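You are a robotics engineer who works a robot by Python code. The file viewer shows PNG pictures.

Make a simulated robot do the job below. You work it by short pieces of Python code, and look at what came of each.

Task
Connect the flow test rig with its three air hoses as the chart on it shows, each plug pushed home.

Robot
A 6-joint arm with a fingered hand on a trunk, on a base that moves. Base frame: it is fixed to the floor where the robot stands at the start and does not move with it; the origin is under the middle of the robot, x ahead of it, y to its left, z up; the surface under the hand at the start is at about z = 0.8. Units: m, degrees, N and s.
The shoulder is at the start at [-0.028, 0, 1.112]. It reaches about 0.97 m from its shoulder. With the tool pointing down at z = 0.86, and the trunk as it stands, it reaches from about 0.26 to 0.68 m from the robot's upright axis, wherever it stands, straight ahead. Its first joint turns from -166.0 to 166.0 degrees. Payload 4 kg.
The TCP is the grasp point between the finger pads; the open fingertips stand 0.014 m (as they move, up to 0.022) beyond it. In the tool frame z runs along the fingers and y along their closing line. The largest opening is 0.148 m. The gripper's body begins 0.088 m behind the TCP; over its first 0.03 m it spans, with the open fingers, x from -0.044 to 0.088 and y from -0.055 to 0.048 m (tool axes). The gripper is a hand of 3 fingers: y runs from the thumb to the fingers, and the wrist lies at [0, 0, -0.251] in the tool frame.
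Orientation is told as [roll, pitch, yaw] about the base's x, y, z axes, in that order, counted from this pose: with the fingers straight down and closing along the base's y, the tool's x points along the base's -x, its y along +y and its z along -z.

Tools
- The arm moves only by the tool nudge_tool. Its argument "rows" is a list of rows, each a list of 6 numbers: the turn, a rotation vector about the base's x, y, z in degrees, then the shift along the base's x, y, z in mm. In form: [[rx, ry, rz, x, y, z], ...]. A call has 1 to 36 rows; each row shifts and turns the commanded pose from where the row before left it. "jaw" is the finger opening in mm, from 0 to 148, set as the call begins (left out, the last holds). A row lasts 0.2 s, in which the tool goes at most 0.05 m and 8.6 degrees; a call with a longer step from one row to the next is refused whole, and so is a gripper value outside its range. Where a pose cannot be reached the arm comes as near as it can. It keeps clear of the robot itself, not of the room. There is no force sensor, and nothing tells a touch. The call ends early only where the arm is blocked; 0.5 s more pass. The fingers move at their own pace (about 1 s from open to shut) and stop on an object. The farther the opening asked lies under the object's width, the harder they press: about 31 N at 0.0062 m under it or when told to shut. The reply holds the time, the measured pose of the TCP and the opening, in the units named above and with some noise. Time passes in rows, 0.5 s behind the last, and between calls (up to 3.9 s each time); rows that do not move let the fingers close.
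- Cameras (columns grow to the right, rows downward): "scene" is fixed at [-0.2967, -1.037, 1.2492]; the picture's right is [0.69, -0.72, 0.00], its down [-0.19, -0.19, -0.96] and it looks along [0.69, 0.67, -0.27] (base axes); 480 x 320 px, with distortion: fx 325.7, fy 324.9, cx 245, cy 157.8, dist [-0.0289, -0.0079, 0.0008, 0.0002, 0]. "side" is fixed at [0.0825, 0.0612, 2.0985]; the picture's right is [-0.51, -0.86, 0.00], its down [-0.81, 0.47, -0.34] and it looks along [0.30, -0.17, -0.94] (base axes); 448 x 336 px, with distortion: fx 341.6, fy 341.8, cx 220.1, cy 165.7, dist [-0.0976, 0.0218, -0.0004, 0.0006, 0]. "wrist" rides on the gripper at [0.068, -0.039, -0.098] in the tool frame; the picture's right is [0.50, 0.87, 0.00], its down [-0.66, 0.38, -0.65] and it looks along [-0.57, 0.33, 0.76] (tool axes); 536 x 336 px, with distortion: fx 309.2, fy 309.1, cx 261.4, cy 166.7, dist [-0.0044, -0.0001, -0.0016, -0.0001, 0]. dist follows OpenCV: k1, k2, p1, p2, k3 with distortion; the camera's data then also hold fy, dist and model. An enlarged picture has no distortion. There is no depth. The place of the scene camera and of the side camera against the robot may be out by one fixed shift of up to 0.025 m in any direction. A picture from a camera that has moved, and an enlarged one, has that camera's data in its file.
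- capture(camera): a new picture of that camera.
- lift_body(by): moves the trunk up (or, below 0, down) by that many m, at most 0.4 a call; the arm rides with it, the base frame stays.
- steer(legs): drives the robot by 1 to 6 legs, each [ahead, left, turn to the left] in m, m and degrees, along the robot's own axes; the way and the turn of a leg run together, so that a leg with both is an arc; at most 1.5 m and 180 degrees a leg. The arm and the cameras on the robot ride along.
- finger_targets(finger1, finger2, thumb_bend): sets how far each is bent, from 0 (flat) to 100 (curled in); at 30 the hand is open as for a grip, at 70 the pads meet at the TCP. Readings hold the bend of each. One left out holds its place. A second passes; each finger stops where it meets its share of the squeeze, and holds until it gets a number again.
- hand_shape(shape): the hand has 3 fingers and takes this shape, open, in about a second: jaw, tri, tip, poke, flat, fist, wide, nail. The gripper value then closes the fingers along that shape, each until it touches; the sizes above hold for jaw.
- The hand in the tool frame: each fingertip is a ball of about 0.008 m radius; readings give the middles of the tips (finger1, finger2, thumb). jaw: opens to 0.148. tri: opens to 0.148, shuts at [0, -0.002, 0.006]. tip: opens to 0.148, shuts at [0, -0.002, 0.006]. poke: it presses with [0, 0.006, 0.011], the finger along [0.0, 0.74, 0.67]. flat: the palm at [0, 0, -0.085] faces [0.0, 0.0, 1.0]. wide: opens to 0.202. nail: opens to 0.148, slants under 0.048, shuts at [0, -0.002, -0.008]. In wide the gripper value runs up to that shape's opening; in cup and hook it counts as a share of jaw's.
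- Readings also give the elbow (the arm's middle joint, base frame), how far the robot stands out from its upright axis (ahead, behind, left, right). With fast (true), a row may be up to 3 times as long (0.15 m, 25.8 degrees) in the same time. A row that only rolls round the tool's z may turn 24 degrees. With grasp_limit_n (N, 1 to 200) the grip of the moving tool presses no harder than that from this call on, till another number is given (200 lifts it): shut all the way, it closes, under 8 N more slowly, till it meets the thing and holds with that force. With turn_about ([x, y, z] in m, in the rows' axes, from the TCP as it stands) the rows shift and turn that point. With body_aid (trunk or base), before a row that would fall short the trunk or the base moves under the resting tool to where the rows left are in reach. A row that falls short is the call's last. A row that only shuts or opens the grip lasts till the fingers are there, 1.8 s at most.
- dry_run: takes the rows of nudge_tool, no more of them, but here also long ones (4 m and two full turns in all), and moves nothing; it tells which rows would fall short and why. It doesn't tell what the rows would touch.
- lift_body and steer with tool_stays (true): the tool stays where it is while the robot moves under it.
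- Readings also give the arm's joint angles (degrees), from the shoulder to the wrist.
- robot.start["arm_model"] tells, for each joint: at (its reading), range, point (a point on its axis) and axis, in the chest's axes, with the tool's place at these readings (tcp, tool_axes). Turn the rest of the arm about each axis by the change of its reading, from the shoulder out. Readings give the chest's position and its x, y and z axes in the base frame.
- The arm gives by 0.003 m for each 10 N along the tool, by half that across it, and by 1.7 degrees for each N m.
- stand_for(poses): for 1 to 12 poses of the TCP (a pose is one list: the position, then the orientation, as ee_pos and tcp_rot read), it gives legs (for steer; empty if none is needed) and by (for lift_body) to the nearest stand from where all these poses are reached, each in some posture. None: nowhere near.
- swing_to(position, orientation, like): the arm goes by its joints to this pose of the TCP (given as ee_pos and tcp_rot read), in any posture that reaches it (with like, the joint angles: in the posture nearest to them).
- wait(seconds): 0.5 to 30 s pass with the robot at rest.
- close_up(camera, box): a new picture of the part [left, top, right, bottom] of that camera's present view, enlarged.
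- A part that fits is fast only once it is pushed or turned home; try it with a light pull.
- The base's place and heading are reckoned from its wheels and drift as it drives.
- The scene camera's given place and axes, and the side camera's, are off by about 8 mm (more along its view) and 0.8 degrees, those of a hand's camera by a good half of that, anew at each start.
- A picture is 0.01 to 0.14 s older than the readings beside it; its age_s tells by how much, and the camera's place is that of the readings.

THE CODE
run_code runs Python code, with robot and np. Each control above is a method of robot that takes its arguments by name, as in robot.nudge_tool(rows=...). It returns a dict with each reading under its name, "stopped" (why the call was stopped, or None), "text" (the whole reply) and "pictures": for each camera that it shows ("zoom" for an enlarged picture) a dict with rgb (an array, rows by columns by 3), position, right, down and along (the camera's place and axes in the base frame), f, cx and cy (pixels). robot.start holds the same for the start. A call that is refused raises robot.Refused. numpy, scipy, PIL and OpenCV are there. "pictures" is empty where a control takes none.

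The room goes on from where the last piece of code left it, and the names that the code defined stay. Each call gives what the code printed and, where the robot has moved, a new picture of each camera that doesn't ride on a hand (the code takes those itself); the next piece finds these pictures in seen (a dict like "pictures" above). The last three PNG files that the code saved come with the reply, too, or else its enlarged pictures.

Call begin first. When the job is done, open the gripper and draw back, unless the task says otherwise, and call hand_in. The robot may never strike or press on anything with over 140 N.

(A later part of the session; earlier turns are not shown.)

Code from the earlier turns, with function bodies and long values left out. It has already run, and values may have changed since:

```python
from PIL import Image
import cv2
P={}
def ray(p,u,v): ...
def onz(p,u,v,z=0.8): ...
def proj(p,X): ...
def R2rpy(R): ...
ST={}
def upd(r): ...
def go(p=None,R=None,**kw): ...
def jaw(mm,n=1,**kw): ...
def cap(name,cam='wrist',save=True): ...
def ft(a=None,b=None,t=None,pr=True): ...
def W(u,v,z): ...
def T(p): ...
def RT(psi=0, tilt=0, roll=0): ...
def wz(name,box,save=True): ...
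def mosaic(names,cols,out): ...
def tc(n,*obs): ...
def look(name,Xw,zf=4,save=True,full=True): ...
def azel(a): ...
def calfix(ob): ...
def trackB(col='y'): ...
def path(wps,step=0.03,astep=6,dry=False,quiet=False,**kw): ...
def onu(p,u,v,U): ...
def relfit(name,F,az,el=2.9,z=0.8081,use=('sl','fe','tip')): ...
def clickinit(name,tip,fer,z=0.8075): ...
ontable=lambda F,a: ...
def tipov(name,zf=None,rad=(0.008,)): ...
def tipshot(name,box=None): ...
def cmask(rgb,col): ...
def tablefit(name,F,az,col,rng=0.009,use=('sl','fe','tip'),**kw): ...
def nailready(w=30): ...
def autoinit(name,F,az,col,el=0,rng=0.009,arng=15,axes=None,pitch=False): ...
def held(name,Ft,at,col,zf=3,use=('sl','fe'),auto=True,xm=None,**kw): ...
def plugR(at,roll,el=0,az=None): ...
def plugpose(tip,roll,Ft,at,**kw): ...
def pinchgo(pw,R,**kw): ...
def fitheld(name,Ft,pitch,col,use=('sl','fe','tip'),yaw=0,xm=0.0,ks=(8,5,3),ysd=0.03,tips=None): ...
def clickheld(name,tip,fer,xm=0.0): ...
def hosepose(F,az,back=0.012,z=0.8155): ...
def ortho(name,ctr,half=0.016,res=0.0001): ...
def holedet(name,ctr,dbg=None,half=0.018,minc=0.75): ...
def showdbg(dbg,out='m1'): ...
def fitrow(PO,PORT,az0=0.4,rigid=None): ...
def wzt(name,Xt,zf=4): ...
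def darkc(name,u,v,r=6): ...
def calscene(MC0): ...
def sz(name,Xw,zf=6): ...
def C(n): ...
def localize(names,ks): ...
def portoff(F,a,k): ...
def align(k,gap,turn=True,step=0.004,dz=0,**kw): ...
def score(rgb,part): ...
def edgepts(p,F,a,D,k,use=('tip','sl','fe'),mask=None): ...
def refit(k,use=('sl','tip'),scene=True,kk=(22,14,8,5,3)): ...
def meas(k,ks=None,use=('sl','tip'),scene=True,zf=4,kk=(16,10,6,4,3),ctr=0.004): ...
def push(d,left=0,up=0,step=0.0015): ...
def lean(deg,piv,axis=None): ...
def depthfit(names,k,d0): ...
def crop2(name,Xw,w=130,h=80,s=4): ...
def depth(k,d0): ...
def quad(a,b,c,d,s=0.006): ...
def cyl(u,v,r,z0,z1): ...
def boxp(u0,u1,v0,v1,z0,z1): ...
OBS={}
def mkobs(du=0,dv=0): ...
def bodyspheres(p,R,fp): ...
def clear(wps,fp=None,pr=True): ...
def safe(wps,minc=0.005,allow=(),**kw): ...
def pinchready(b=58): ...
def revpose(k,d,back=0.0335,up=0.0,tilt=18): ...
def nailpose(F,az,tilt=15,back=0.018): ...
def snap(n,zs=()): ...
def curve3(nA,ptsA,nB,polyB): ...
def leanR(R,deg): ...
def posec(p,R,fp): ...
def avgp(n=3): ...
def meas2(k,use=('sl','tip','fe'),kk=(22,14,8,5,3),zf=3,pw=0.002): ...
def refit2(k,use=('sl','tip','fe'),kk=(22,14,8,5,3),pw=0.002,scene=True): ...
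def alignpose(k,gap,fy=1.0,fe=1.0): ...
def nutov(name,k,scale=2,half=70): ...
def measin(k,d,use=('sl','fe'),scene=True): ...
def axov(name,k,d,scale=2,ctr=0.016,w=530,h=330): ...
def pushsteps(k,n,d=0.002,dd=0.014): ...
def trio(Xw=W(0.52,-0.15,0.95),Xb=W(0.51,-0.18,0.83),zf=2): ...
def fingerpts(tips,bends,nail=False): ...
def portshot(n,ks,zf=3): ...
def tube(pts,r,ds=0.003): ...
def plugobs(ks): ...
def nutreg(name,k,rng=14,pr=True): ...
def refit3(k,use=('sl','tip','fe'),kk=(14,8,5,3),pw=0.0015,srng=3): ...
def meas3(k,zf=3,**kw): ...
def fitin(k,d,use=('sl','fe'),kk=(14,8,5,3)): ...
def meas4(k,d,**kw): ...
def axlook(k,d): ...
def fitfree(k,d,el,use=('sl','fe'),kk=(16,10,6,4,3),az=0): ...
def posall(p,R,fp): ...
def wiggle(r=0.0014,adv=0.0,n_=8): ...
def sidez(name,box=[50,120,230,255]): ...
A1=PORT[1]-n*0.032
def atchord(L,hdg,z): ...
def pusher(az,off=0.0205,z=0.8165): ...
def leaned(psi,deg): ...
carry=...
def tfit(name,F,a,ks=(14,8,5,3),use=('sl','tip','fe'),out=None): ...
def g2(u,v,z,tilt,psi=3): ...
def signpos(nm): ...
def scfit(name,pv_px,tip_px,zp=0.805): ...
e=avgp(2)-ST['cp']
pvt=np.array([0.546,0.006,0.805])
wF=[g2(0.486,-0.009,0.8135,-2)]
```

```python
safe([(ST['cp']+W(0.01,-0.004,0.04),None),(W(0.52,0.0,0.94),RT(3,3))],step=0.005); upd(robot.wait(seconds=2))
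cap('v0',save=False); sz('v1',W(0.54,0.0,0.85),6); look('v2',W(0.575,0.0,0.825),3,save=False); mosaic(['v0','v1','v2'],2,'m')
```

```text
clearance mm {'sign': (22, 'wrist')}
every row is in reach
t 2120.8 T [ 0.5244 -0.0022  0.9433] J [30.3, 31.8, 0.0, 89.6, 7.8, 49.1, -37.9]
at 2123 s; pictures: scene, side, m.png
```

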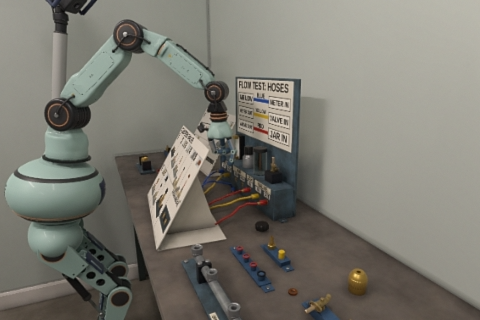

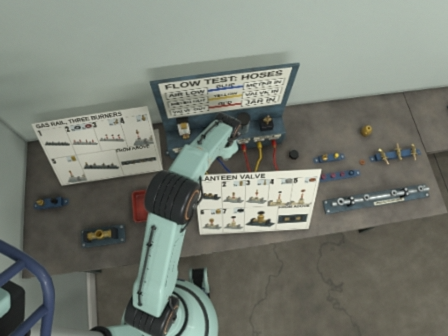

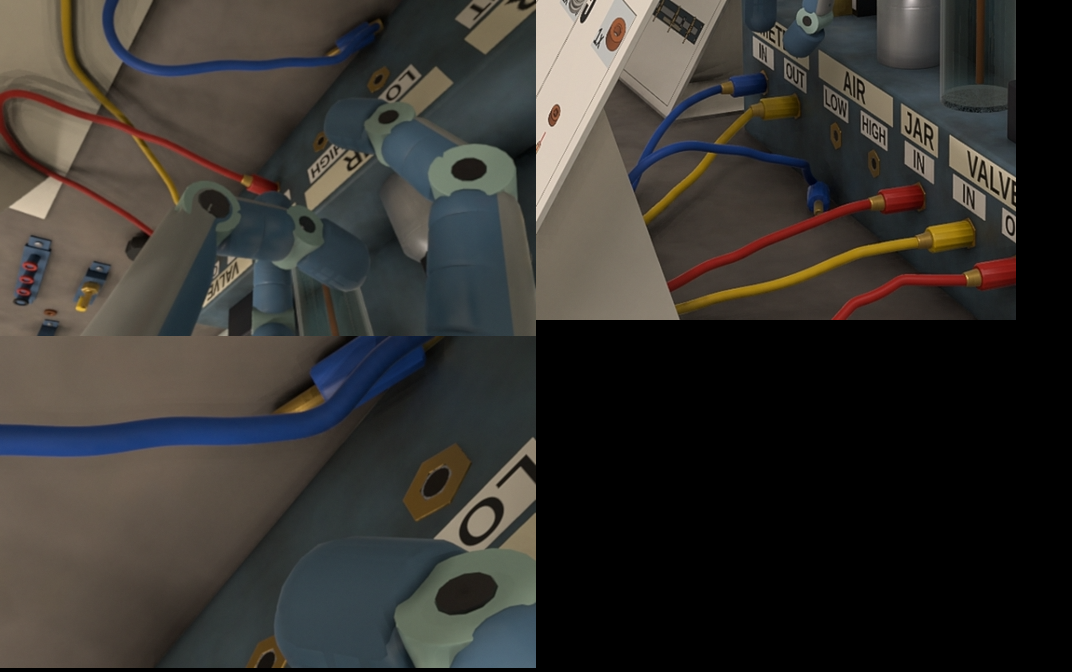

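```python
polyB=[(u-536,v) for u,v in [(637,176),(650,160),(668,149),(690,146),(715,148),(745,154),(775,160),(800,162),(807,167),(810,178),(815,188)]]
Q0=curve3('v0',[(112,25),(122,50),(140,66),(170,71),(200,67),(230,65),(270,64),(310,63),(335,59),(350,47),(365,34)],'v1',polyB)
tc('tip',('v0',326,55),('v1',819-536,211))
print(ST['r']['fingertips'])
```

```text
(112, 25) [ 0.4365 -0.021   0.8626] 13.9
(122, 50) [ 0.4455 -0.0289  0.8676] 0.3
(140, 66) [ 0.4572 -0.028   0.8757] 0.3
(170, 71) [ 0.472  -0.0222  0.8757] 0.1
(200, 67) [ 0.4853 -0.0133  0.8716] 0.1
(230, 65) [ 0.5    -0.0057  0.8661] 0.1
(270, 64) [0.5224 0.0037 0.856 ] 0.1
(310, 63) [0.5475 0.0145 0.8452] 0.1
(335, 59) [0.5626 0.024  0.8391] 0.2
(350, 47) [0.5675 0.0347 0.8351] 0.0
(365, 34) [0.572  0.0458 0.8309] 0.1
tip [0.5723 0.0154 0.8065] [0.002, 0.002]
[[0.0277, 0.0166, 0.006], [-0.026, 0.0162, 0.0055], [-0.0001, 0.0287, -0.0379]]
at 2123 s; pictures: none, as the robot has not moved
```

```python
trio(W(0.52,0.02,0.88),W(0.53,0.02,0.84),3)
print(T(ST['p']),ST['r']['bend'],ST['r'].get('shape'))
```

```text
[ 0.5244 -0.0025  0.9432] [57.0, 57.0, 100.0] fingers
at 2124 s; pictures: scene, side, m.png
```

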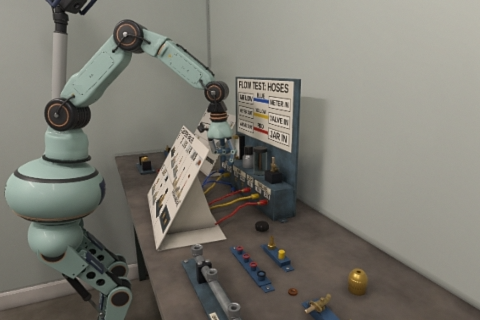

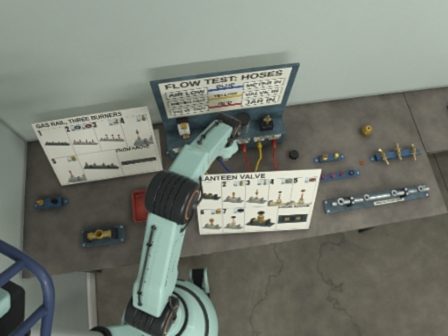

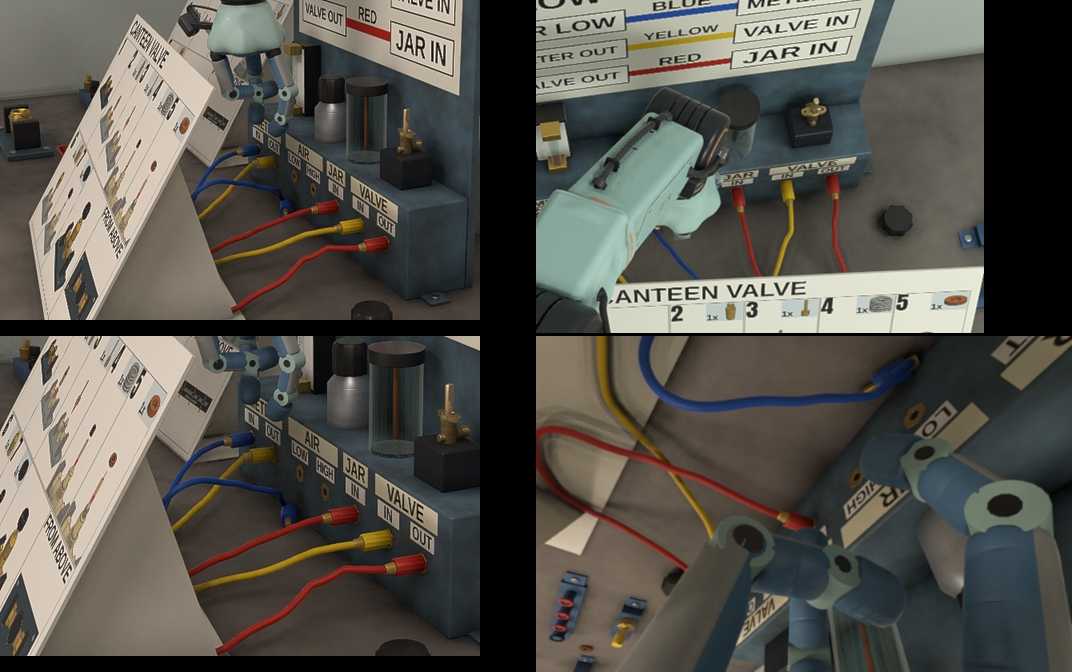

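```python
ft(50,50); ft(None,None,50); r=jaw(24,4); print(r['shape'],r['fingertips'],r['bend'])
print(OBS.keys())
for wps in ([(W(0.52,0.0,0.90),RT(3,0)),(W(0.52,0.0,0.90),RT(60,0)),(W(0.52,0.0,0.90),RT(112,0)),(W(0.53,0.007,0.853),RT(112,0))],):
    clear(wps); path(wps,dry=True)
print(ST['r']['joint angles'])
```

```text
(50, 50, None) 0.0439 [50.0, 50.0, 100.0] [[0.0387, 0.0221, 0.0057], [-0.039, 0.0223, 0.0056], [0.0001, 0.028, -0.0378]] None
(None, None, 50) 0.0498 [50.0, 50.0, 56.0] [[0.0387, 0.0221, 0.0057], [-0.039, 0.0223, 0.0056], [-0.0001, -0.0304, 0.0044]] None
tip [[0.0166, 0.0109, 0.0056], [-0.0172, 0.0106, 0.0058], [0.0005, -0.0205, 0.0062]] [64.0, 64.0, 64.0]
dict_keys(['sign', 'gas', 'rig', 'chart', 'shelf', 'wall', 'small', 'plugs', 'yhose', 'knob', 'valve', 'tray'])
clearance mm {'sign': (23, 'camera'), 'rig': (15, 'finger'), 'shelf': (15, 'finger')}
every row is in reach
[30.3, 31.8, 0.0, 89.6, 7.9, 49.0, -37.9]
at 2128 s; pictures: scene, side
```

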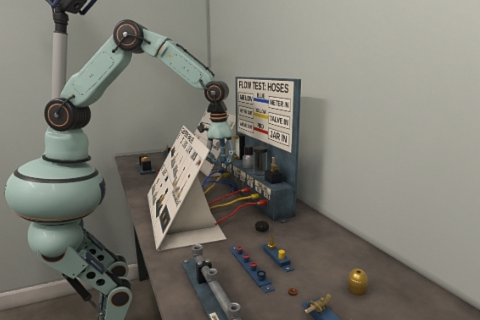

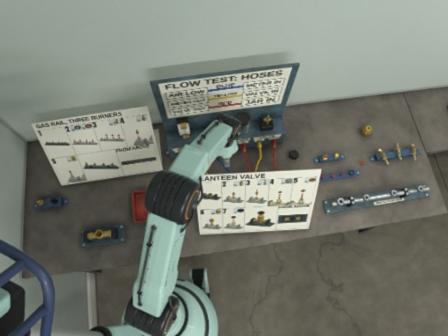

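```python
safe([(W(0.515,0.0,0.895),RT(3,0)),(W(0.515,0.0,0.895),RT(60,0))]); upd(robot.wait(seconds=0.5)); cap('g1',save=False)
safe([(W(0.522,0.003,0.89),RT(112,0))]); upd(robot.wait(seconds=0.5)); cap('g2',save=False)
sz('g3',W(0.53,0.01,0.85),5)
pts=[W(0.485,-0.013,0.872),W(0.50,-0.006,0.866),W(0.522,0.004,0.856),W(0.5475,0.0145,0.845),W(0.563,0.024,0.839)]
for nm in ['g1','g2','g3']:
    im=P[nm]['rgb'].copy()
    for q in pts: cv2.circle(im,tuple(np.round(proj(C(nm),q)).astype(int)),2,(0,255,0),-1)
    P['o_'+nm]={'rgb':im}
mosaic(['o_g1','o_g2','o_g3'],2,'m')
```

```text
clearance mm {'sign': (21, 'camera'), 'rig': (25, 'finger'), 'shelf': (20, 'finger')}
every row is in reach
t 2130.4 T [ 0.5182 -0.0015  0.897 ] J [29.4, 36.7, 0.0, 88.8, 5.6, 47.6, -92.6]
clearance mm {'sign': (22, 'camera'), 'rig': (24, 'finger'), 'shelf': (20, 'finger')}
every row is in reach
t 2133.2 T [0.5248 0.0009 0.8915] J [28.8, 37.7, 0.0, 88.0, 5.4, 47.2, -143.7]
at 2134 s; pictures: scene, side, m.png
```

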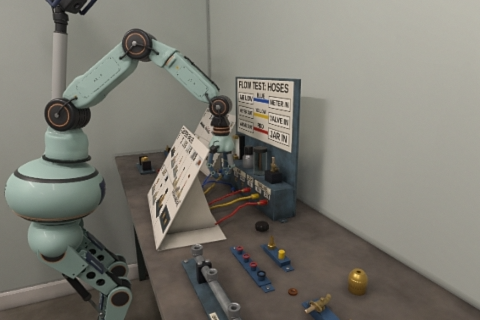

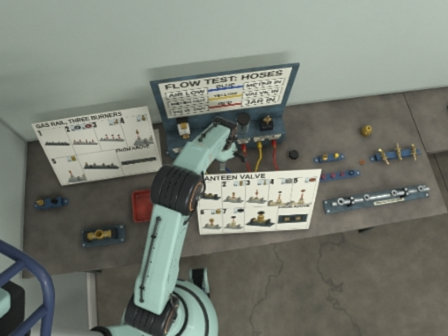

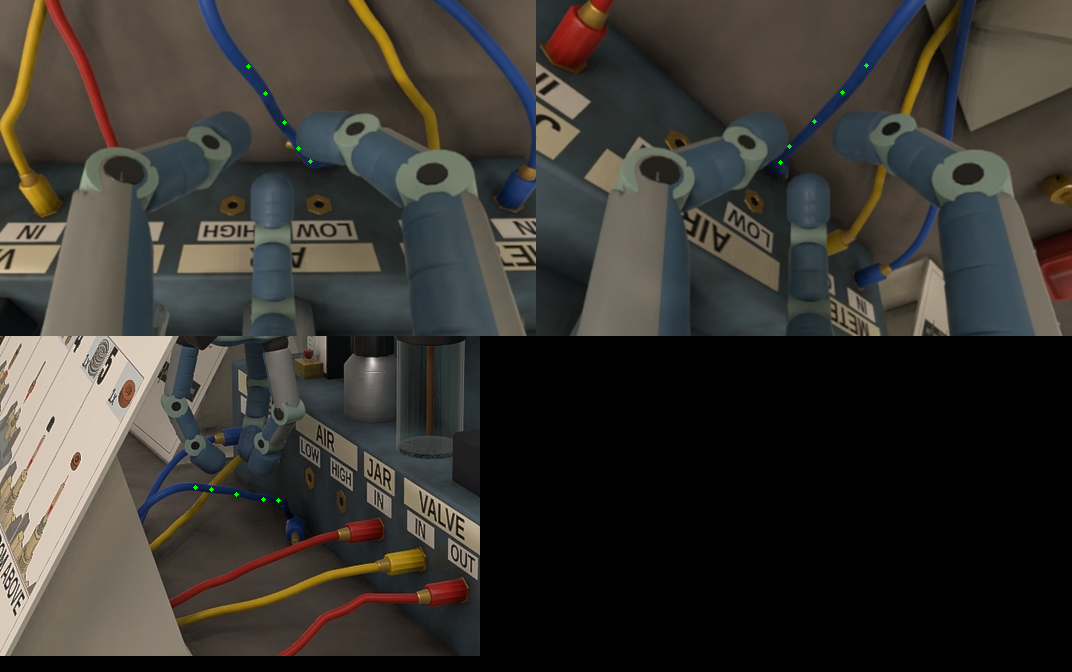

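```python
e=avgp(2)-ST['cp']; print(T(e))
R=RT(113,0); hp=W(0.533,0.0085,0.851)
tgt=hp+R[:,1]*0.002+[0,0,0.005]-e
safe([(tgt+[0,0,0.02],R),(tgt,R)],minc=0.006,step=0.01); upd(robot.wait(seconds=0.5))
cap('g1',save=False); wzt('g2',[0,0,0.004],3); sz('g3',hp,6); mosaic(['g1','g2','g3'],2,'m')
```

```text
[ 0.0028 -0.0019  0.0018]
clearance mm {'rig': (16, 'finger')}
every row is in reach
t 2135.9 T [0.5325 0.01   0.8554] J [27.4, 41.4, 0.0, 87.6, 5.5, 43.9, -143.7]
at 2136 s; pictures: scene, side, m.png
```

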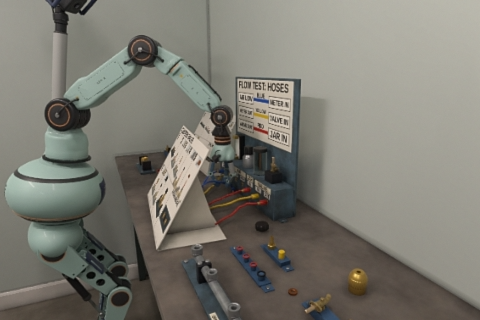

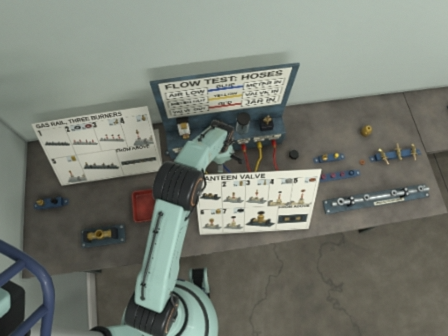

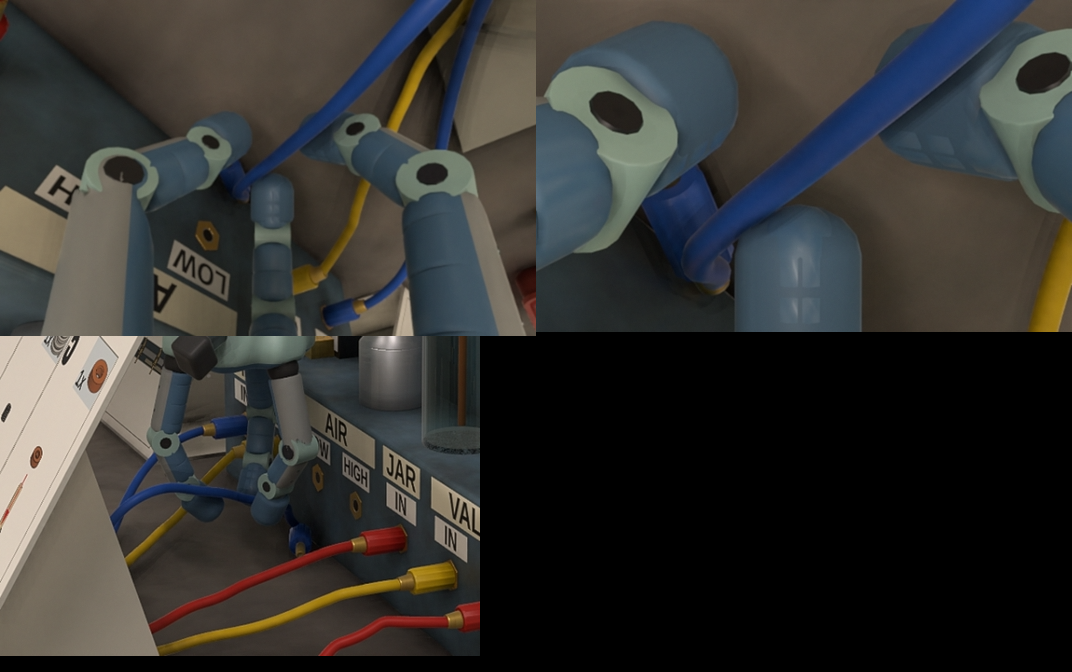

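```python
go(ST['cp']+[0,0,0.0012],None,step=0.002)
jaw(8,3,grasp_limit_n=20); ft(69,69,70); ft(None,None,72); upd(robot.wait(seconds=0.5))
cap('g1',save=False); wzt('g2',[0,0,0.004],3); sz('g3',hp,6); mosaic(['g1','g2','g3'],2,'m')
print([ (np.round(T(c[0]),3)) for c in carry] if 'carry' in globals() else None); print(T(A1))
```

```text
t 2136.8 T [0.5323 0.011  0.8565] J [27.3, 41.2, 0.0, 87.7, 5.4, 43.9, -143.6]
(69, 69, 70) 0.0055 [68.0, 69.0, 70.0] [[0.0094, 0.0055, 0.0063], [-0.0078, 0.0066, 0.0059], [0.0002, -0.0105, 0.0075]] None
(None, None, 72) 0.0047 [68.0, 69.0, 70.0] [[0.0093, 0.0074, 0.0059], [-0.0078, 0.0066, 0.0059], [0.0003, -0.0092, 0.0063]] None
[array([0.44, 0.46, 0.98]), array([0.445, 0.38 , 1.08 ]), array([0.45, 0.27, 1.15]), array([0.455, 0.16 , 1.175]), array([0.475, 0.05 , 1.165]), array([ 0.505, -0.04 ,  1.12 ]), array([ 0.515, -0.1  ,  1.05 ]), array([ 0.515, -0.13 ,  0.98 ]), array([ 0.515, -0.13 ,  0.935])]
[0.5588 0.1602 0.8508]
at 2140 s; pictures: scene, side, m.png
```

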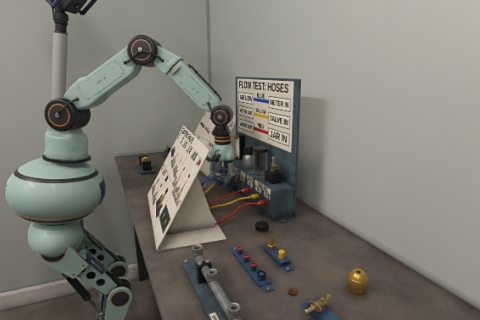

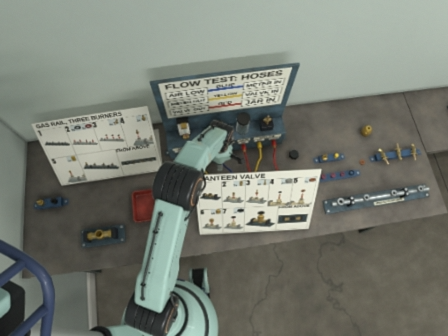

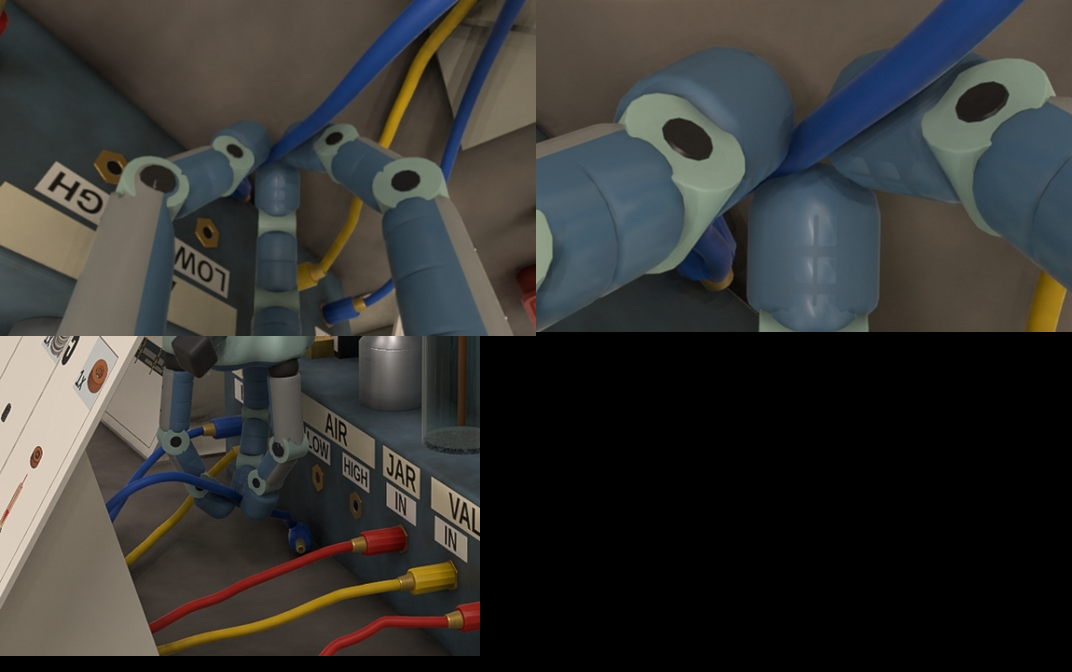

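```python
safe([(W(0.515,0.002,0.875),RT(110,0)),(W(0.508,-0.005,0.895),RT(95,0))],step=0.012,astep=4)
trio(W(0.52,-0.02,0.90),W(0.53,0.0,0.85),3); print(ST['r']['fingertips'])
```

```text
every row is in reach
t 2142.2 T [ 0.5117 -0.0071  0.8962] J [30.3, 36.4, 0.0, 89.9, 6.0, 46.7, -129.0]
[[0.0094, 0.0064, 0.0063], [-0.0078, 0.0066, 0.0059], [0.0003, -0.0092, 0.0063]]
at 2143 s; pictures: scene, side, m.png
```

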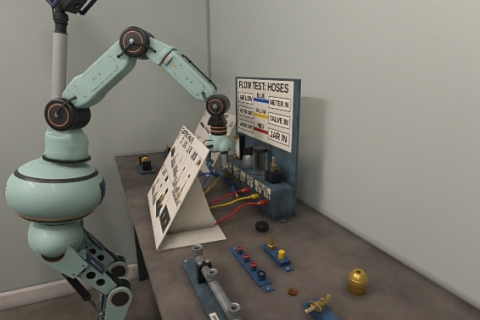

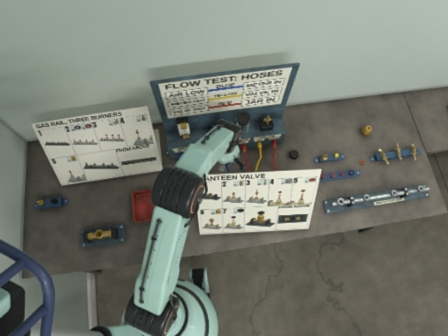

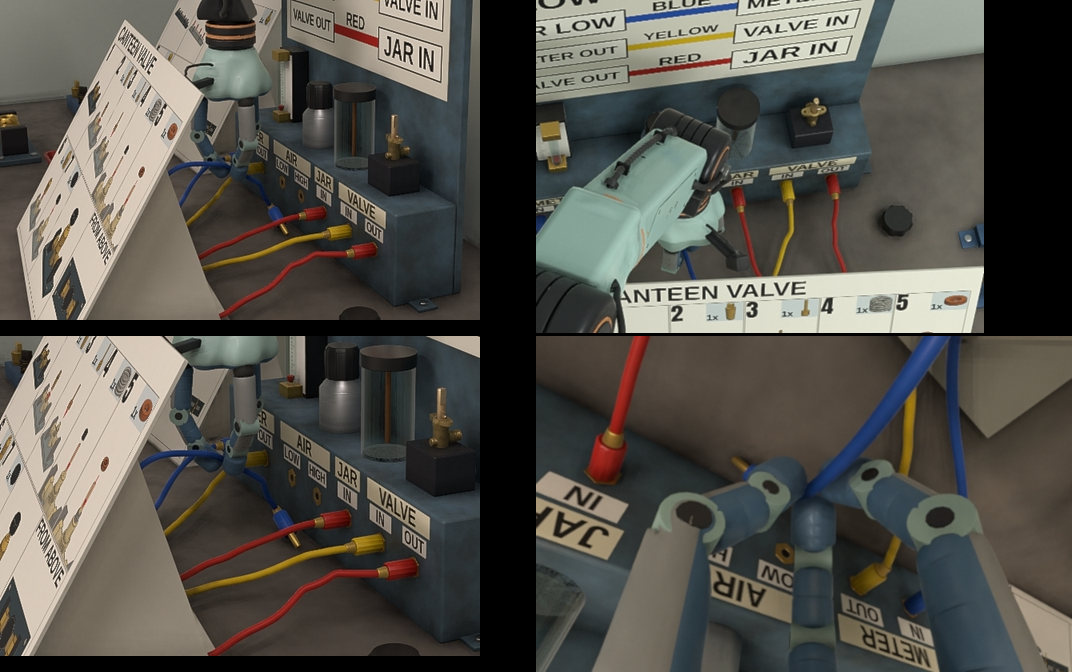

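```python
for u in (0.515,0.525,0.535):
    print(u); clear([(W(u,-0.01,0.905),RT(60,0)),(W(u,-0.015,0.92),RT(35,0)),(W(u,-0.025,0.965),RT(15,0)),(W(u,-0.06,0.99),RT(5,0))])
```

```text
0.515
clearance mm {'sign': (9, 'camera')}
0.525
clearance mm {'sign': (19, 'camera'), 'shelf': (21, 'finger')}
0.535
clearance mm {'rig': (21, 'finger'), 'shelf': (11, 'finger')}
at 2143 s; pictures: none, as the robot has not moved
```

```python
u=0.523
safe([(W(0.515,-0.005,0.903),RT(70,0)),(W(u,-0.008,0.915),RT(45,0)),(W(u,-0.012,0.935),RT(25,0)),(W(u,-0.02,0.965),RT(12,0))],step=0.012,astep=4)
trio(W(0.52,-0.02,0.92),W(0.53,-0.02,0.88),2.5); print(ST['r']['fingertips'])
```

```text
clearance mm {'sign': (18, 'camera')}
every row is in reach
t 2148.3 T [ 0.526  -0.0234  0.9662] J [31.4, 33.3, 0.0, 82.3, 5.2, 57.6, -45.7]
[[0.0094, 0.0064, 0.0063], [-0.0078, 0.0066, 0.0059], [0.0003, -0.0092, 0.0063]]
at 2150 s; pictures: scene, side, m.png
```

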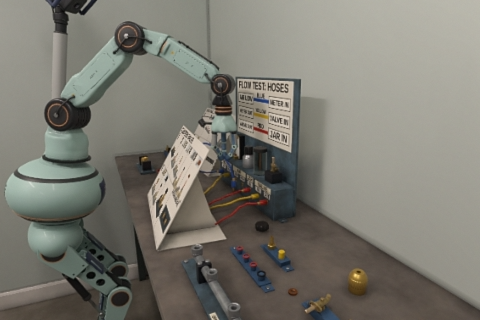

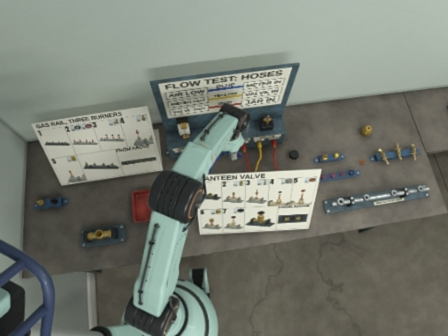

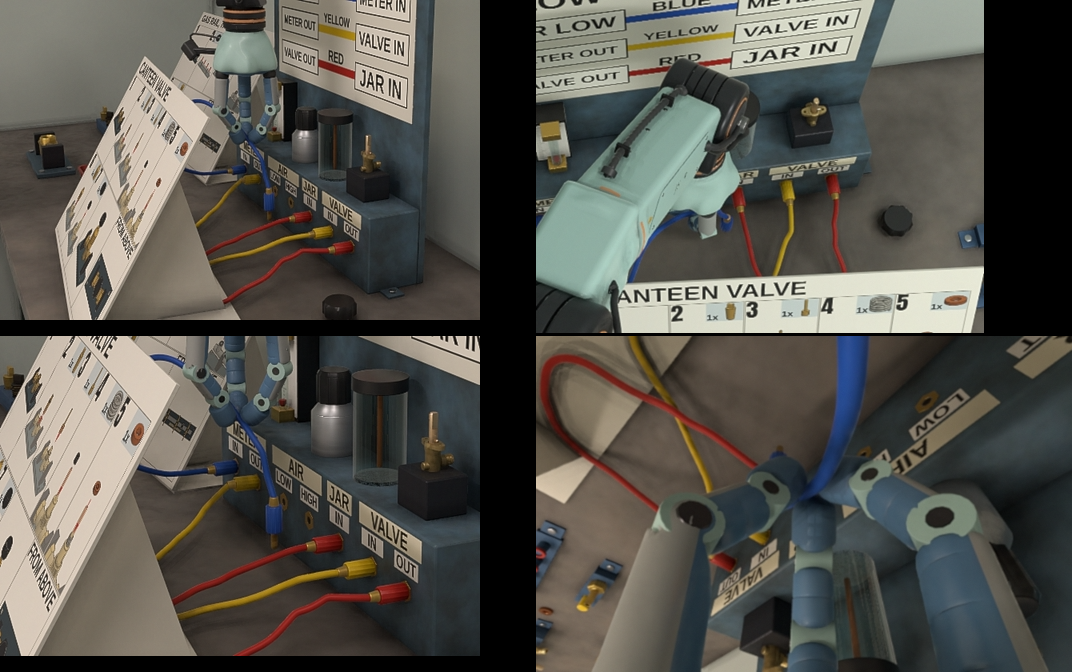

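```python
safe([(W(0.525,-0.015,1.01),RT(12,0)),(W(0.525,0.03,1.05),RT(22,0))],step=0.015,astep=4)
trio(W(0.50,0.05,1.0),W(0.52,0.03,0.98),2); print(ST['r']['fingertips'])
```

```text
every row is in reach
t 2151.7 T [0.5264 0.0275 1.0525] J [27.3, 24.2, 0.0, 82.7, 4.0, 65.9, -50.5]
[[0.0094, 0.0064, 0.0063], [-0.0078, 0.0066, 0.0059], [0.0003, -0.0092, 0.0063]]
at 2153 s; pictures: scene, side, m.png
```

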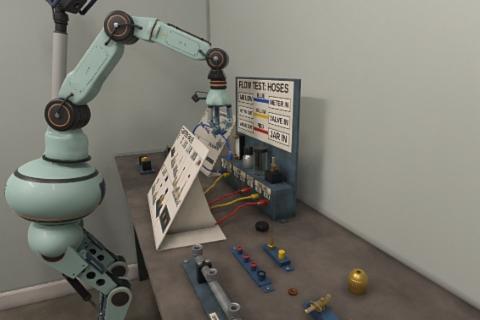

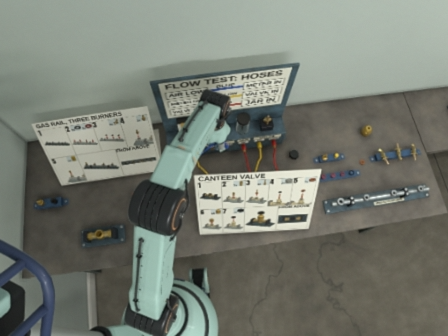

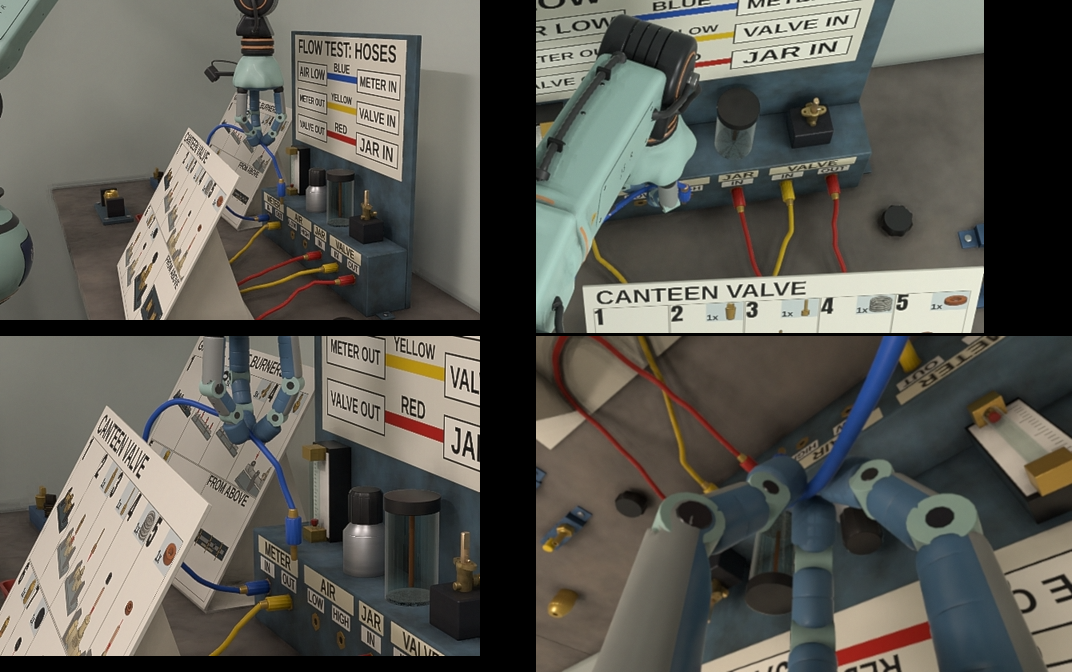

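```python
wps=[(W(0.52,0.10,1.085),RT(55,0)),(W(0.512,0.17,1.10),RT(90,0)),(W(0.505,0.25,1.10),RT(128,0)),(W(0.49,0.33,1.07),RT(163,0)),(W(0.47,0.40,1.0),RT(188,0))]
clear(wps); path(wps,dry=True)
safe(wps[:3],step=0.018,astep=5)
upd(robot.wait(seconds=1.0)); sz('a2',W(0.48,0.22,1.0),2.5); sidez('a4',[60,100,240,235]); cap('a1',save=False); mosaic(['a2','a4','a1'],2,'m'); print(ST['r']['fingertips'])
```

```text
every row is in reach
every row is in reach
t 2157.8 T [0.5069 0.2477 1.1013] J [3.0, 10.0, 0.0, 95.3, 0.5, 66.8, -130.8]
[[0.0094, 0.0064, 0.0063], [-0.0078, 0.0066, 0.0059], [0.0003, -0.0092, 0.0063]]
at 2159 s; pictures: scene, side, m.png
```

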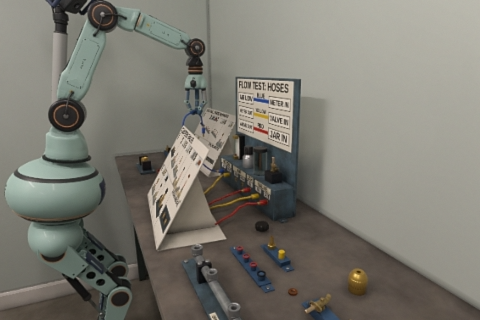

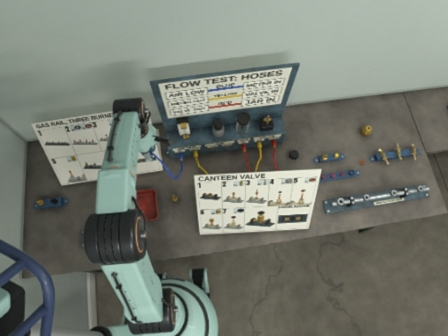

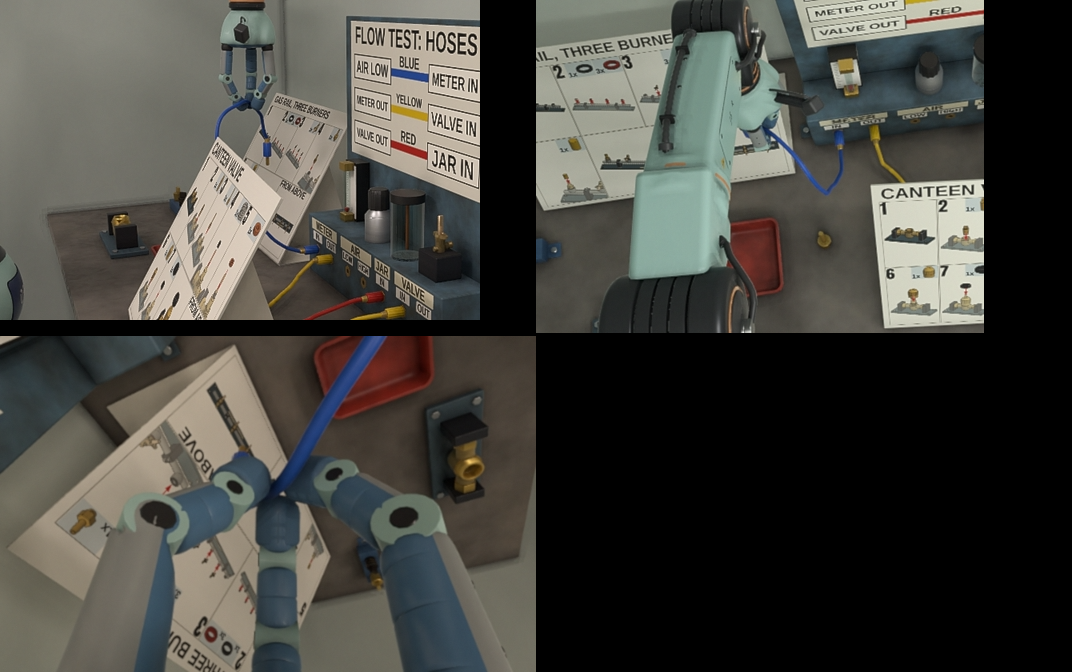

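```python
safe([(W(0.485,0.33,1.07),RT(160,0)),(W(0.462,0.40,1.0),RT(180,0)),(W(0.455,0.43,0.955),RT(186,0))],step=0.018,astep=5)
def lp(Xw=None,zf=3):
    upd(robot.wait(seconds=1.0)); Xw=W(0.46,0.42,0.88) if Xw is None else Xw
    sz('a2',Xw,zf); sidez('a4',[60,120,220,240]); cap('a1',save=False); mosaic(['a2','a4','a1'],2,'m'); print(ST['r']['fingertips'])
lp()
```

```text
every row is in reach
t 2163.1 T [0.4573 0.4288 0.9555] J [-20.7, 18.0, 0.0, 111.2, -4.3, 43.0, -161.9]
[[0.0094, 0.0064, 0.0063], [-0.0078, 0.0066, 0.0059], [0.0003, -0.0092, 0.0063]]
at 2164 s; pictures: scene, side, m.png
```

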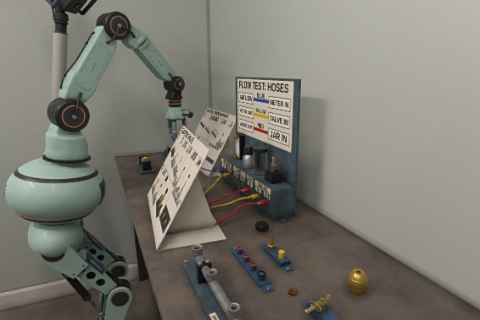

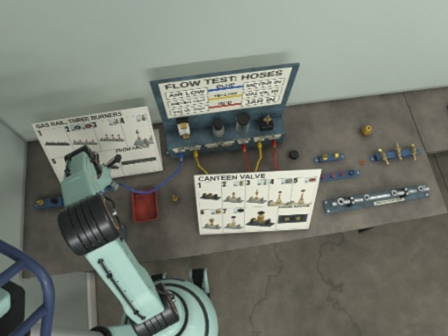

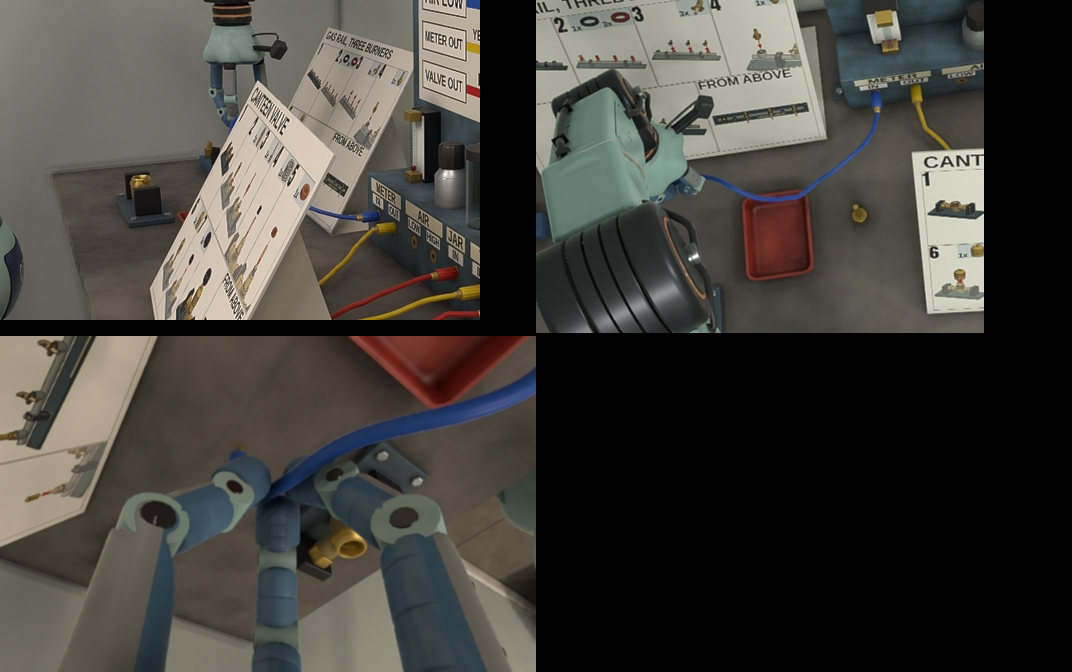

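```python
wps=[(W(0.465,0.39,1.02),RT(175,0)),(W(0.485,0.32,1.10),RT(150,0)),(W(0.50,0.26,1.135),RT(110,0)),(W(0.50,0.22,1.145),RT(60,0)),(W(0.50,0.21,1.145),RT(10,0))]
safe(wps,step=0.018,astep=5)
def lp2(Xw=W(0.48,0.22,1.02),zf=2.5):
    upd(robot.wait(seconds=1.0)); sz('a2',Xw,zf); sidez('a4',[60,100,240,235]); cap('a1',save=False); mosaic(['a2','a4','a1'],2,'m'); print(ST['r']['fingertips'])
lp2()
```

```text
every row is in reach
t 2173.5 T [0.5025 0.2073 1.1443] J [8.4, 8.2, 0.0, 90.6, 1.2, 73.1, -18.2]
[[0.0094, 0.0064, 0.0063], [-0.0078, 0.0066, 0.0059], [0.0003, -0.0092, 0.0063]]
at 2175 s; pictures: scene, side, m.png
```

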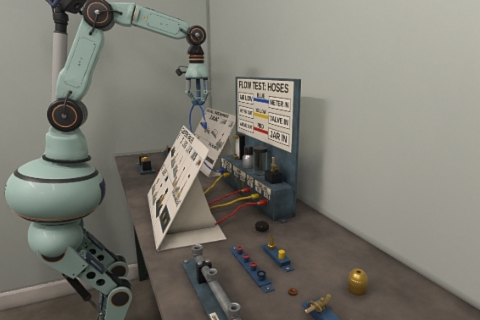

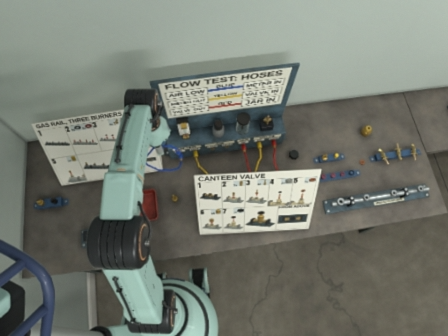

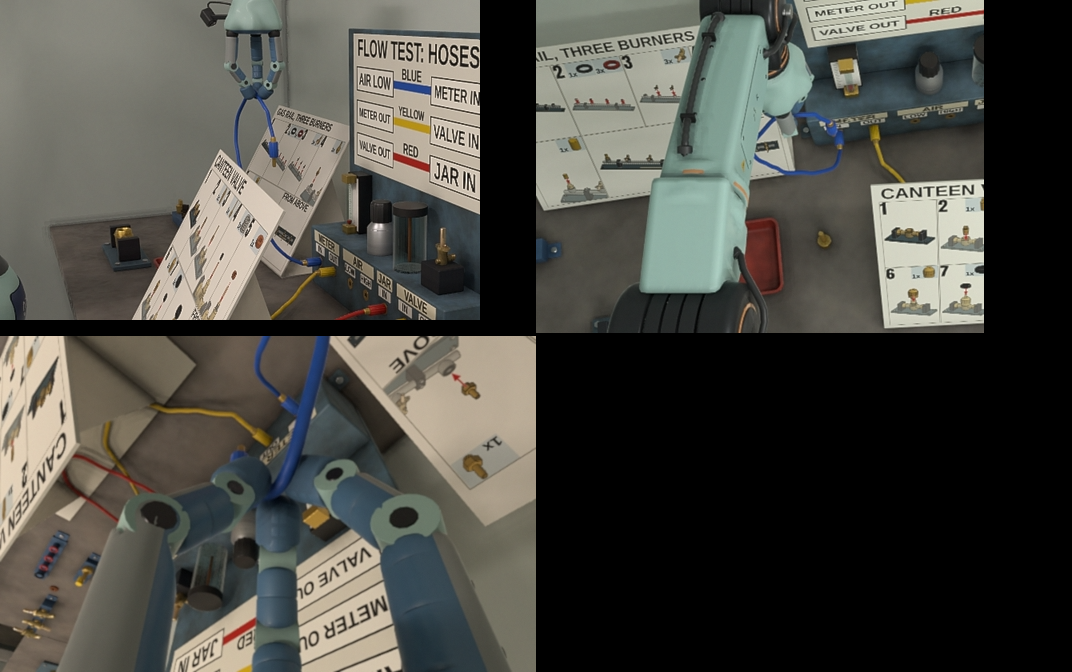

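```python
wzt('g2',[0,0,0.004],4); sz('g3',ST['p']+[0,0,-0.03],6)
safe([(W(0.49,0.235,1.14),RT(-30,0)),(W(0.475,0.27,1.13),RT(-65,0))],step=0.018,astep=5)
upd(robot.wait(seconds=1.0)); wzt('g4',[0,0,0.004],4); sz('g5',ST['p']+[0,0,-0.08],3); mosaic(['g2','g3','g4','g5'],2,'m'); print(ST['r']['fingertips'])
```

```text
every row is in reach
t 2178.4 T [0.4762 0.2676 1.1305] J [0.5, 3.9, 0.0, 98.9, 0.0, 68.7, 65.0]
[[0.0094, 0.0064, 0.0063], [-0.0075, 0.0067, 0.0063], [0.0003, -0.0092, 0.0063]]
at 2180 s; pictures: scene, side, m.png
```

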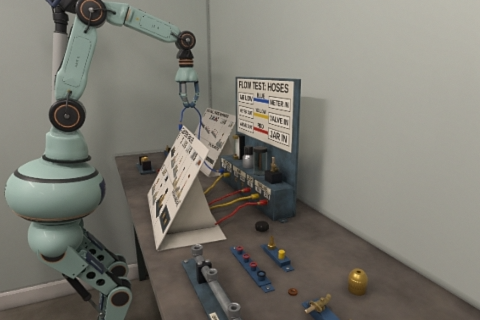

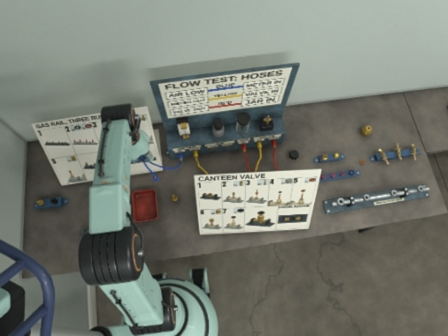

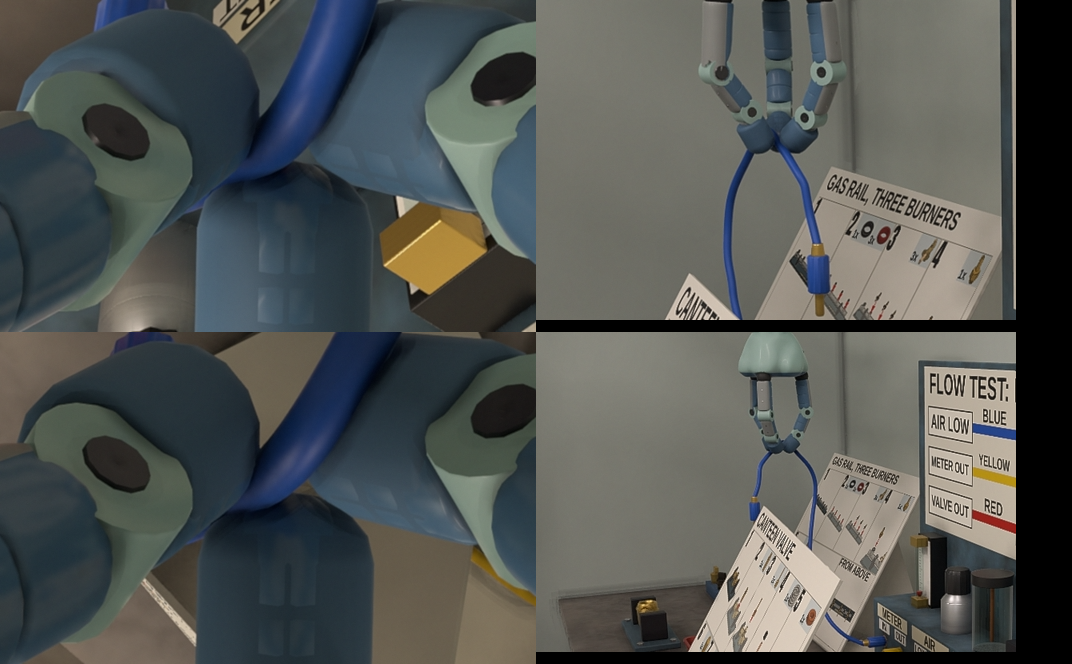

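```python
safe([(W(0.465,0.34,1.075),RT(-90,0)),(W(0.455,0.41,0.995),RT(-112,0)),(W(0.45,0.445,0.945),RT(-128,0))],step=0.015,astep=4)
lp(W(0.44,0.45,0.88),4)
```

```text
every row is in reach
t 2184.1 T [0.4511 0.441  0.946 ] J [-22.5, 19.2, 0.0, 111.5, -4.7, 41.9, 154.2]
[[0.0094, 0.0064, 0.0063], [-0.0074, 0.0084, 0.0063], [0.0003, -0.0092, 0.0063]]
at 2185 s; pictures: scene, side, m.png
```

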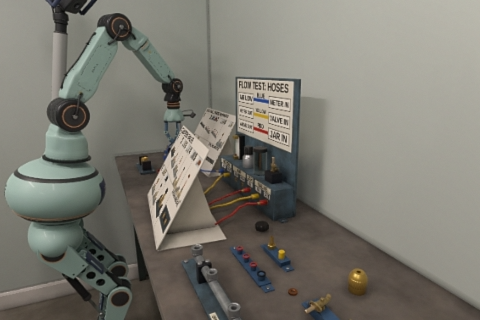

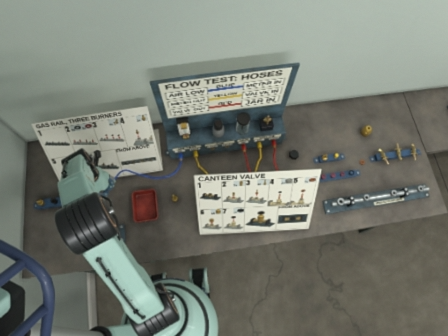

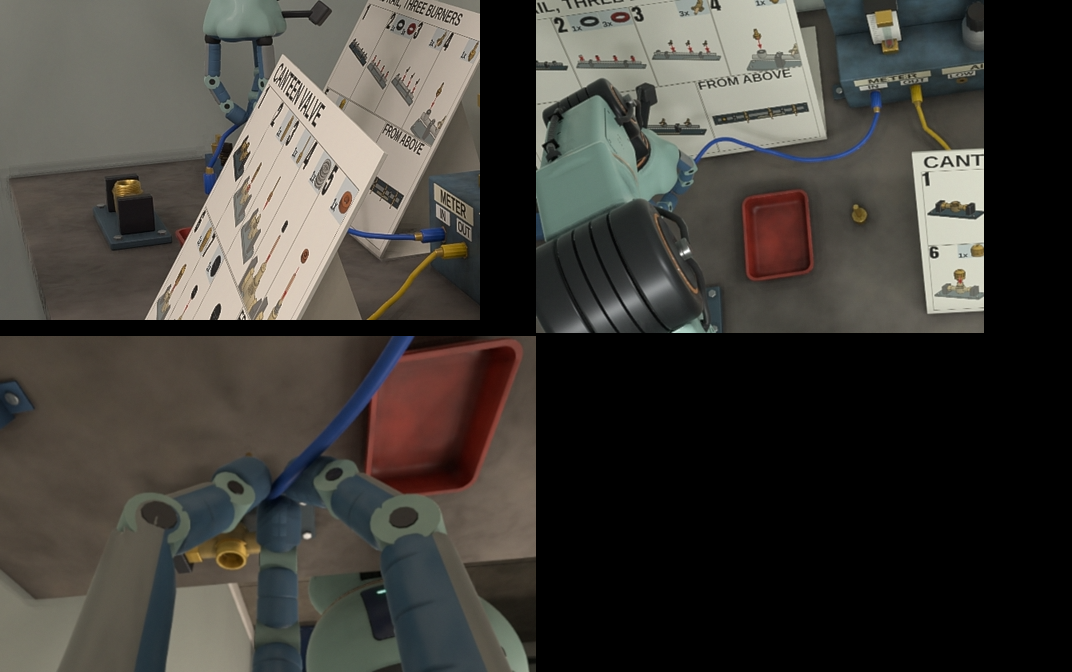

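```python
wz('b1',[182,70,316,154],save=False); sz('b2',W(0.41,0.47,0.86),6); mosaic(['b1','b2'],2,'m'); print(T(ST['p']))
```

```text
[0.4512 0.4407 0.9463]
at 2185 s; pictures: m.png
```

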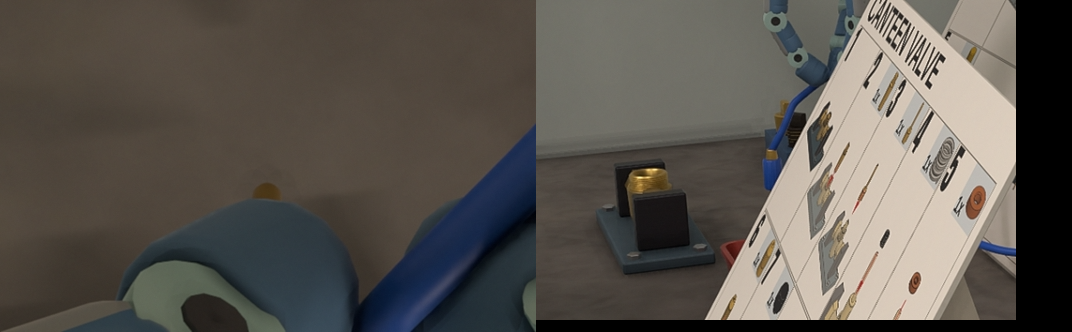

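```python
tip=tc('tip',('b1',266,188),('b2',771-536,206))
print(T(tip-ST['p']))
for az in (190,200,215,225,235,245):
    p_,R_=nailpose(W(0.385,0.50,0.8074),az,15,0.021); r=robot.stand_for(poses=[list(p_)+list(R2rpy(R_))]) if 'R2rpy' in globals() else None
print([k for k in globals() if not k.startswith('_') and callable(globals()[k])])
```

```text
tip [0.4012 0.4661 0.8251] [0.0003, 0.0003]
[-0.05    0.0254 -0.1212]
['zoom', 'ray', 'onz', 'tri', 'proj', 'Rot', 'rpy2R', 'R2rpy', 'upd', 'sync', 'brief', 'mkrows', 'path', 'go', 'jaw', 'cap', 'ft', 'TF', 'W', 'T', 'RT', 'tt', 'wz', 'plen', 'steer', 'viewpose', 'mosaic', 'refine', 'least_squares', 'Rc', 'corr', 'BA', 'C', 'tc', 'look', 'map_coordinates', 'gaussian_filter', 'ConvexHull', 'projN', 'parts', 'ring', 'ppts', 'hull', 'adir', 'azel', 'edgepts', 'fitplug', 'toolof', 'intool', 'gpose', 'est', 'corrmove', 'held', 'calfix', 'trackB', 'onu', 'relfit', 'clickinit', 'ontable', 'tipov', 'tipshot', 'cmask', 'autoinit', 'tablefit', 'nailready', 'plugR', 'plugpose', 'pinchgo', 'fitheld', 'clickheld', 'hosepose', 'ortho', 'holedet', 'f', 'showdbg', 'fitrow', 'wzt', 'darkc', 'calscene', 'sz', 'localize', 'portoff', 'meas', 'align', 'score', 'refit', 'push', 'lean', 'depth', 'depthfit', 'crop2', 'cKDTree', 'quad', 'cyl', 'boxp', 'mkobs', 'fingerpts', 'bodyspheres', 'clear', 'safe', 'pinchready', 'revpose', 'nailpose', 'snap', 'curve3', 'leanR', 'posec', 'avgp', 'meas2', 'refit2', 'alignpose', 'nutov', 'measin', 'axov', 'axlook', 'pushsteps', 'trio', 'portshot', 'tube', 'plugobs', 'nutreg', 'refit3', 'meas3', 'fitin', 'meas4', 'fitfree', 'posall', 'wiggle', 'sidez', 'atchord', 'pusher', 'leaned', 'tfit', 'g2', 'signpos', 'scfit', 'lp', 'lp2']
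at 2185 s; pictures: scene, side
```

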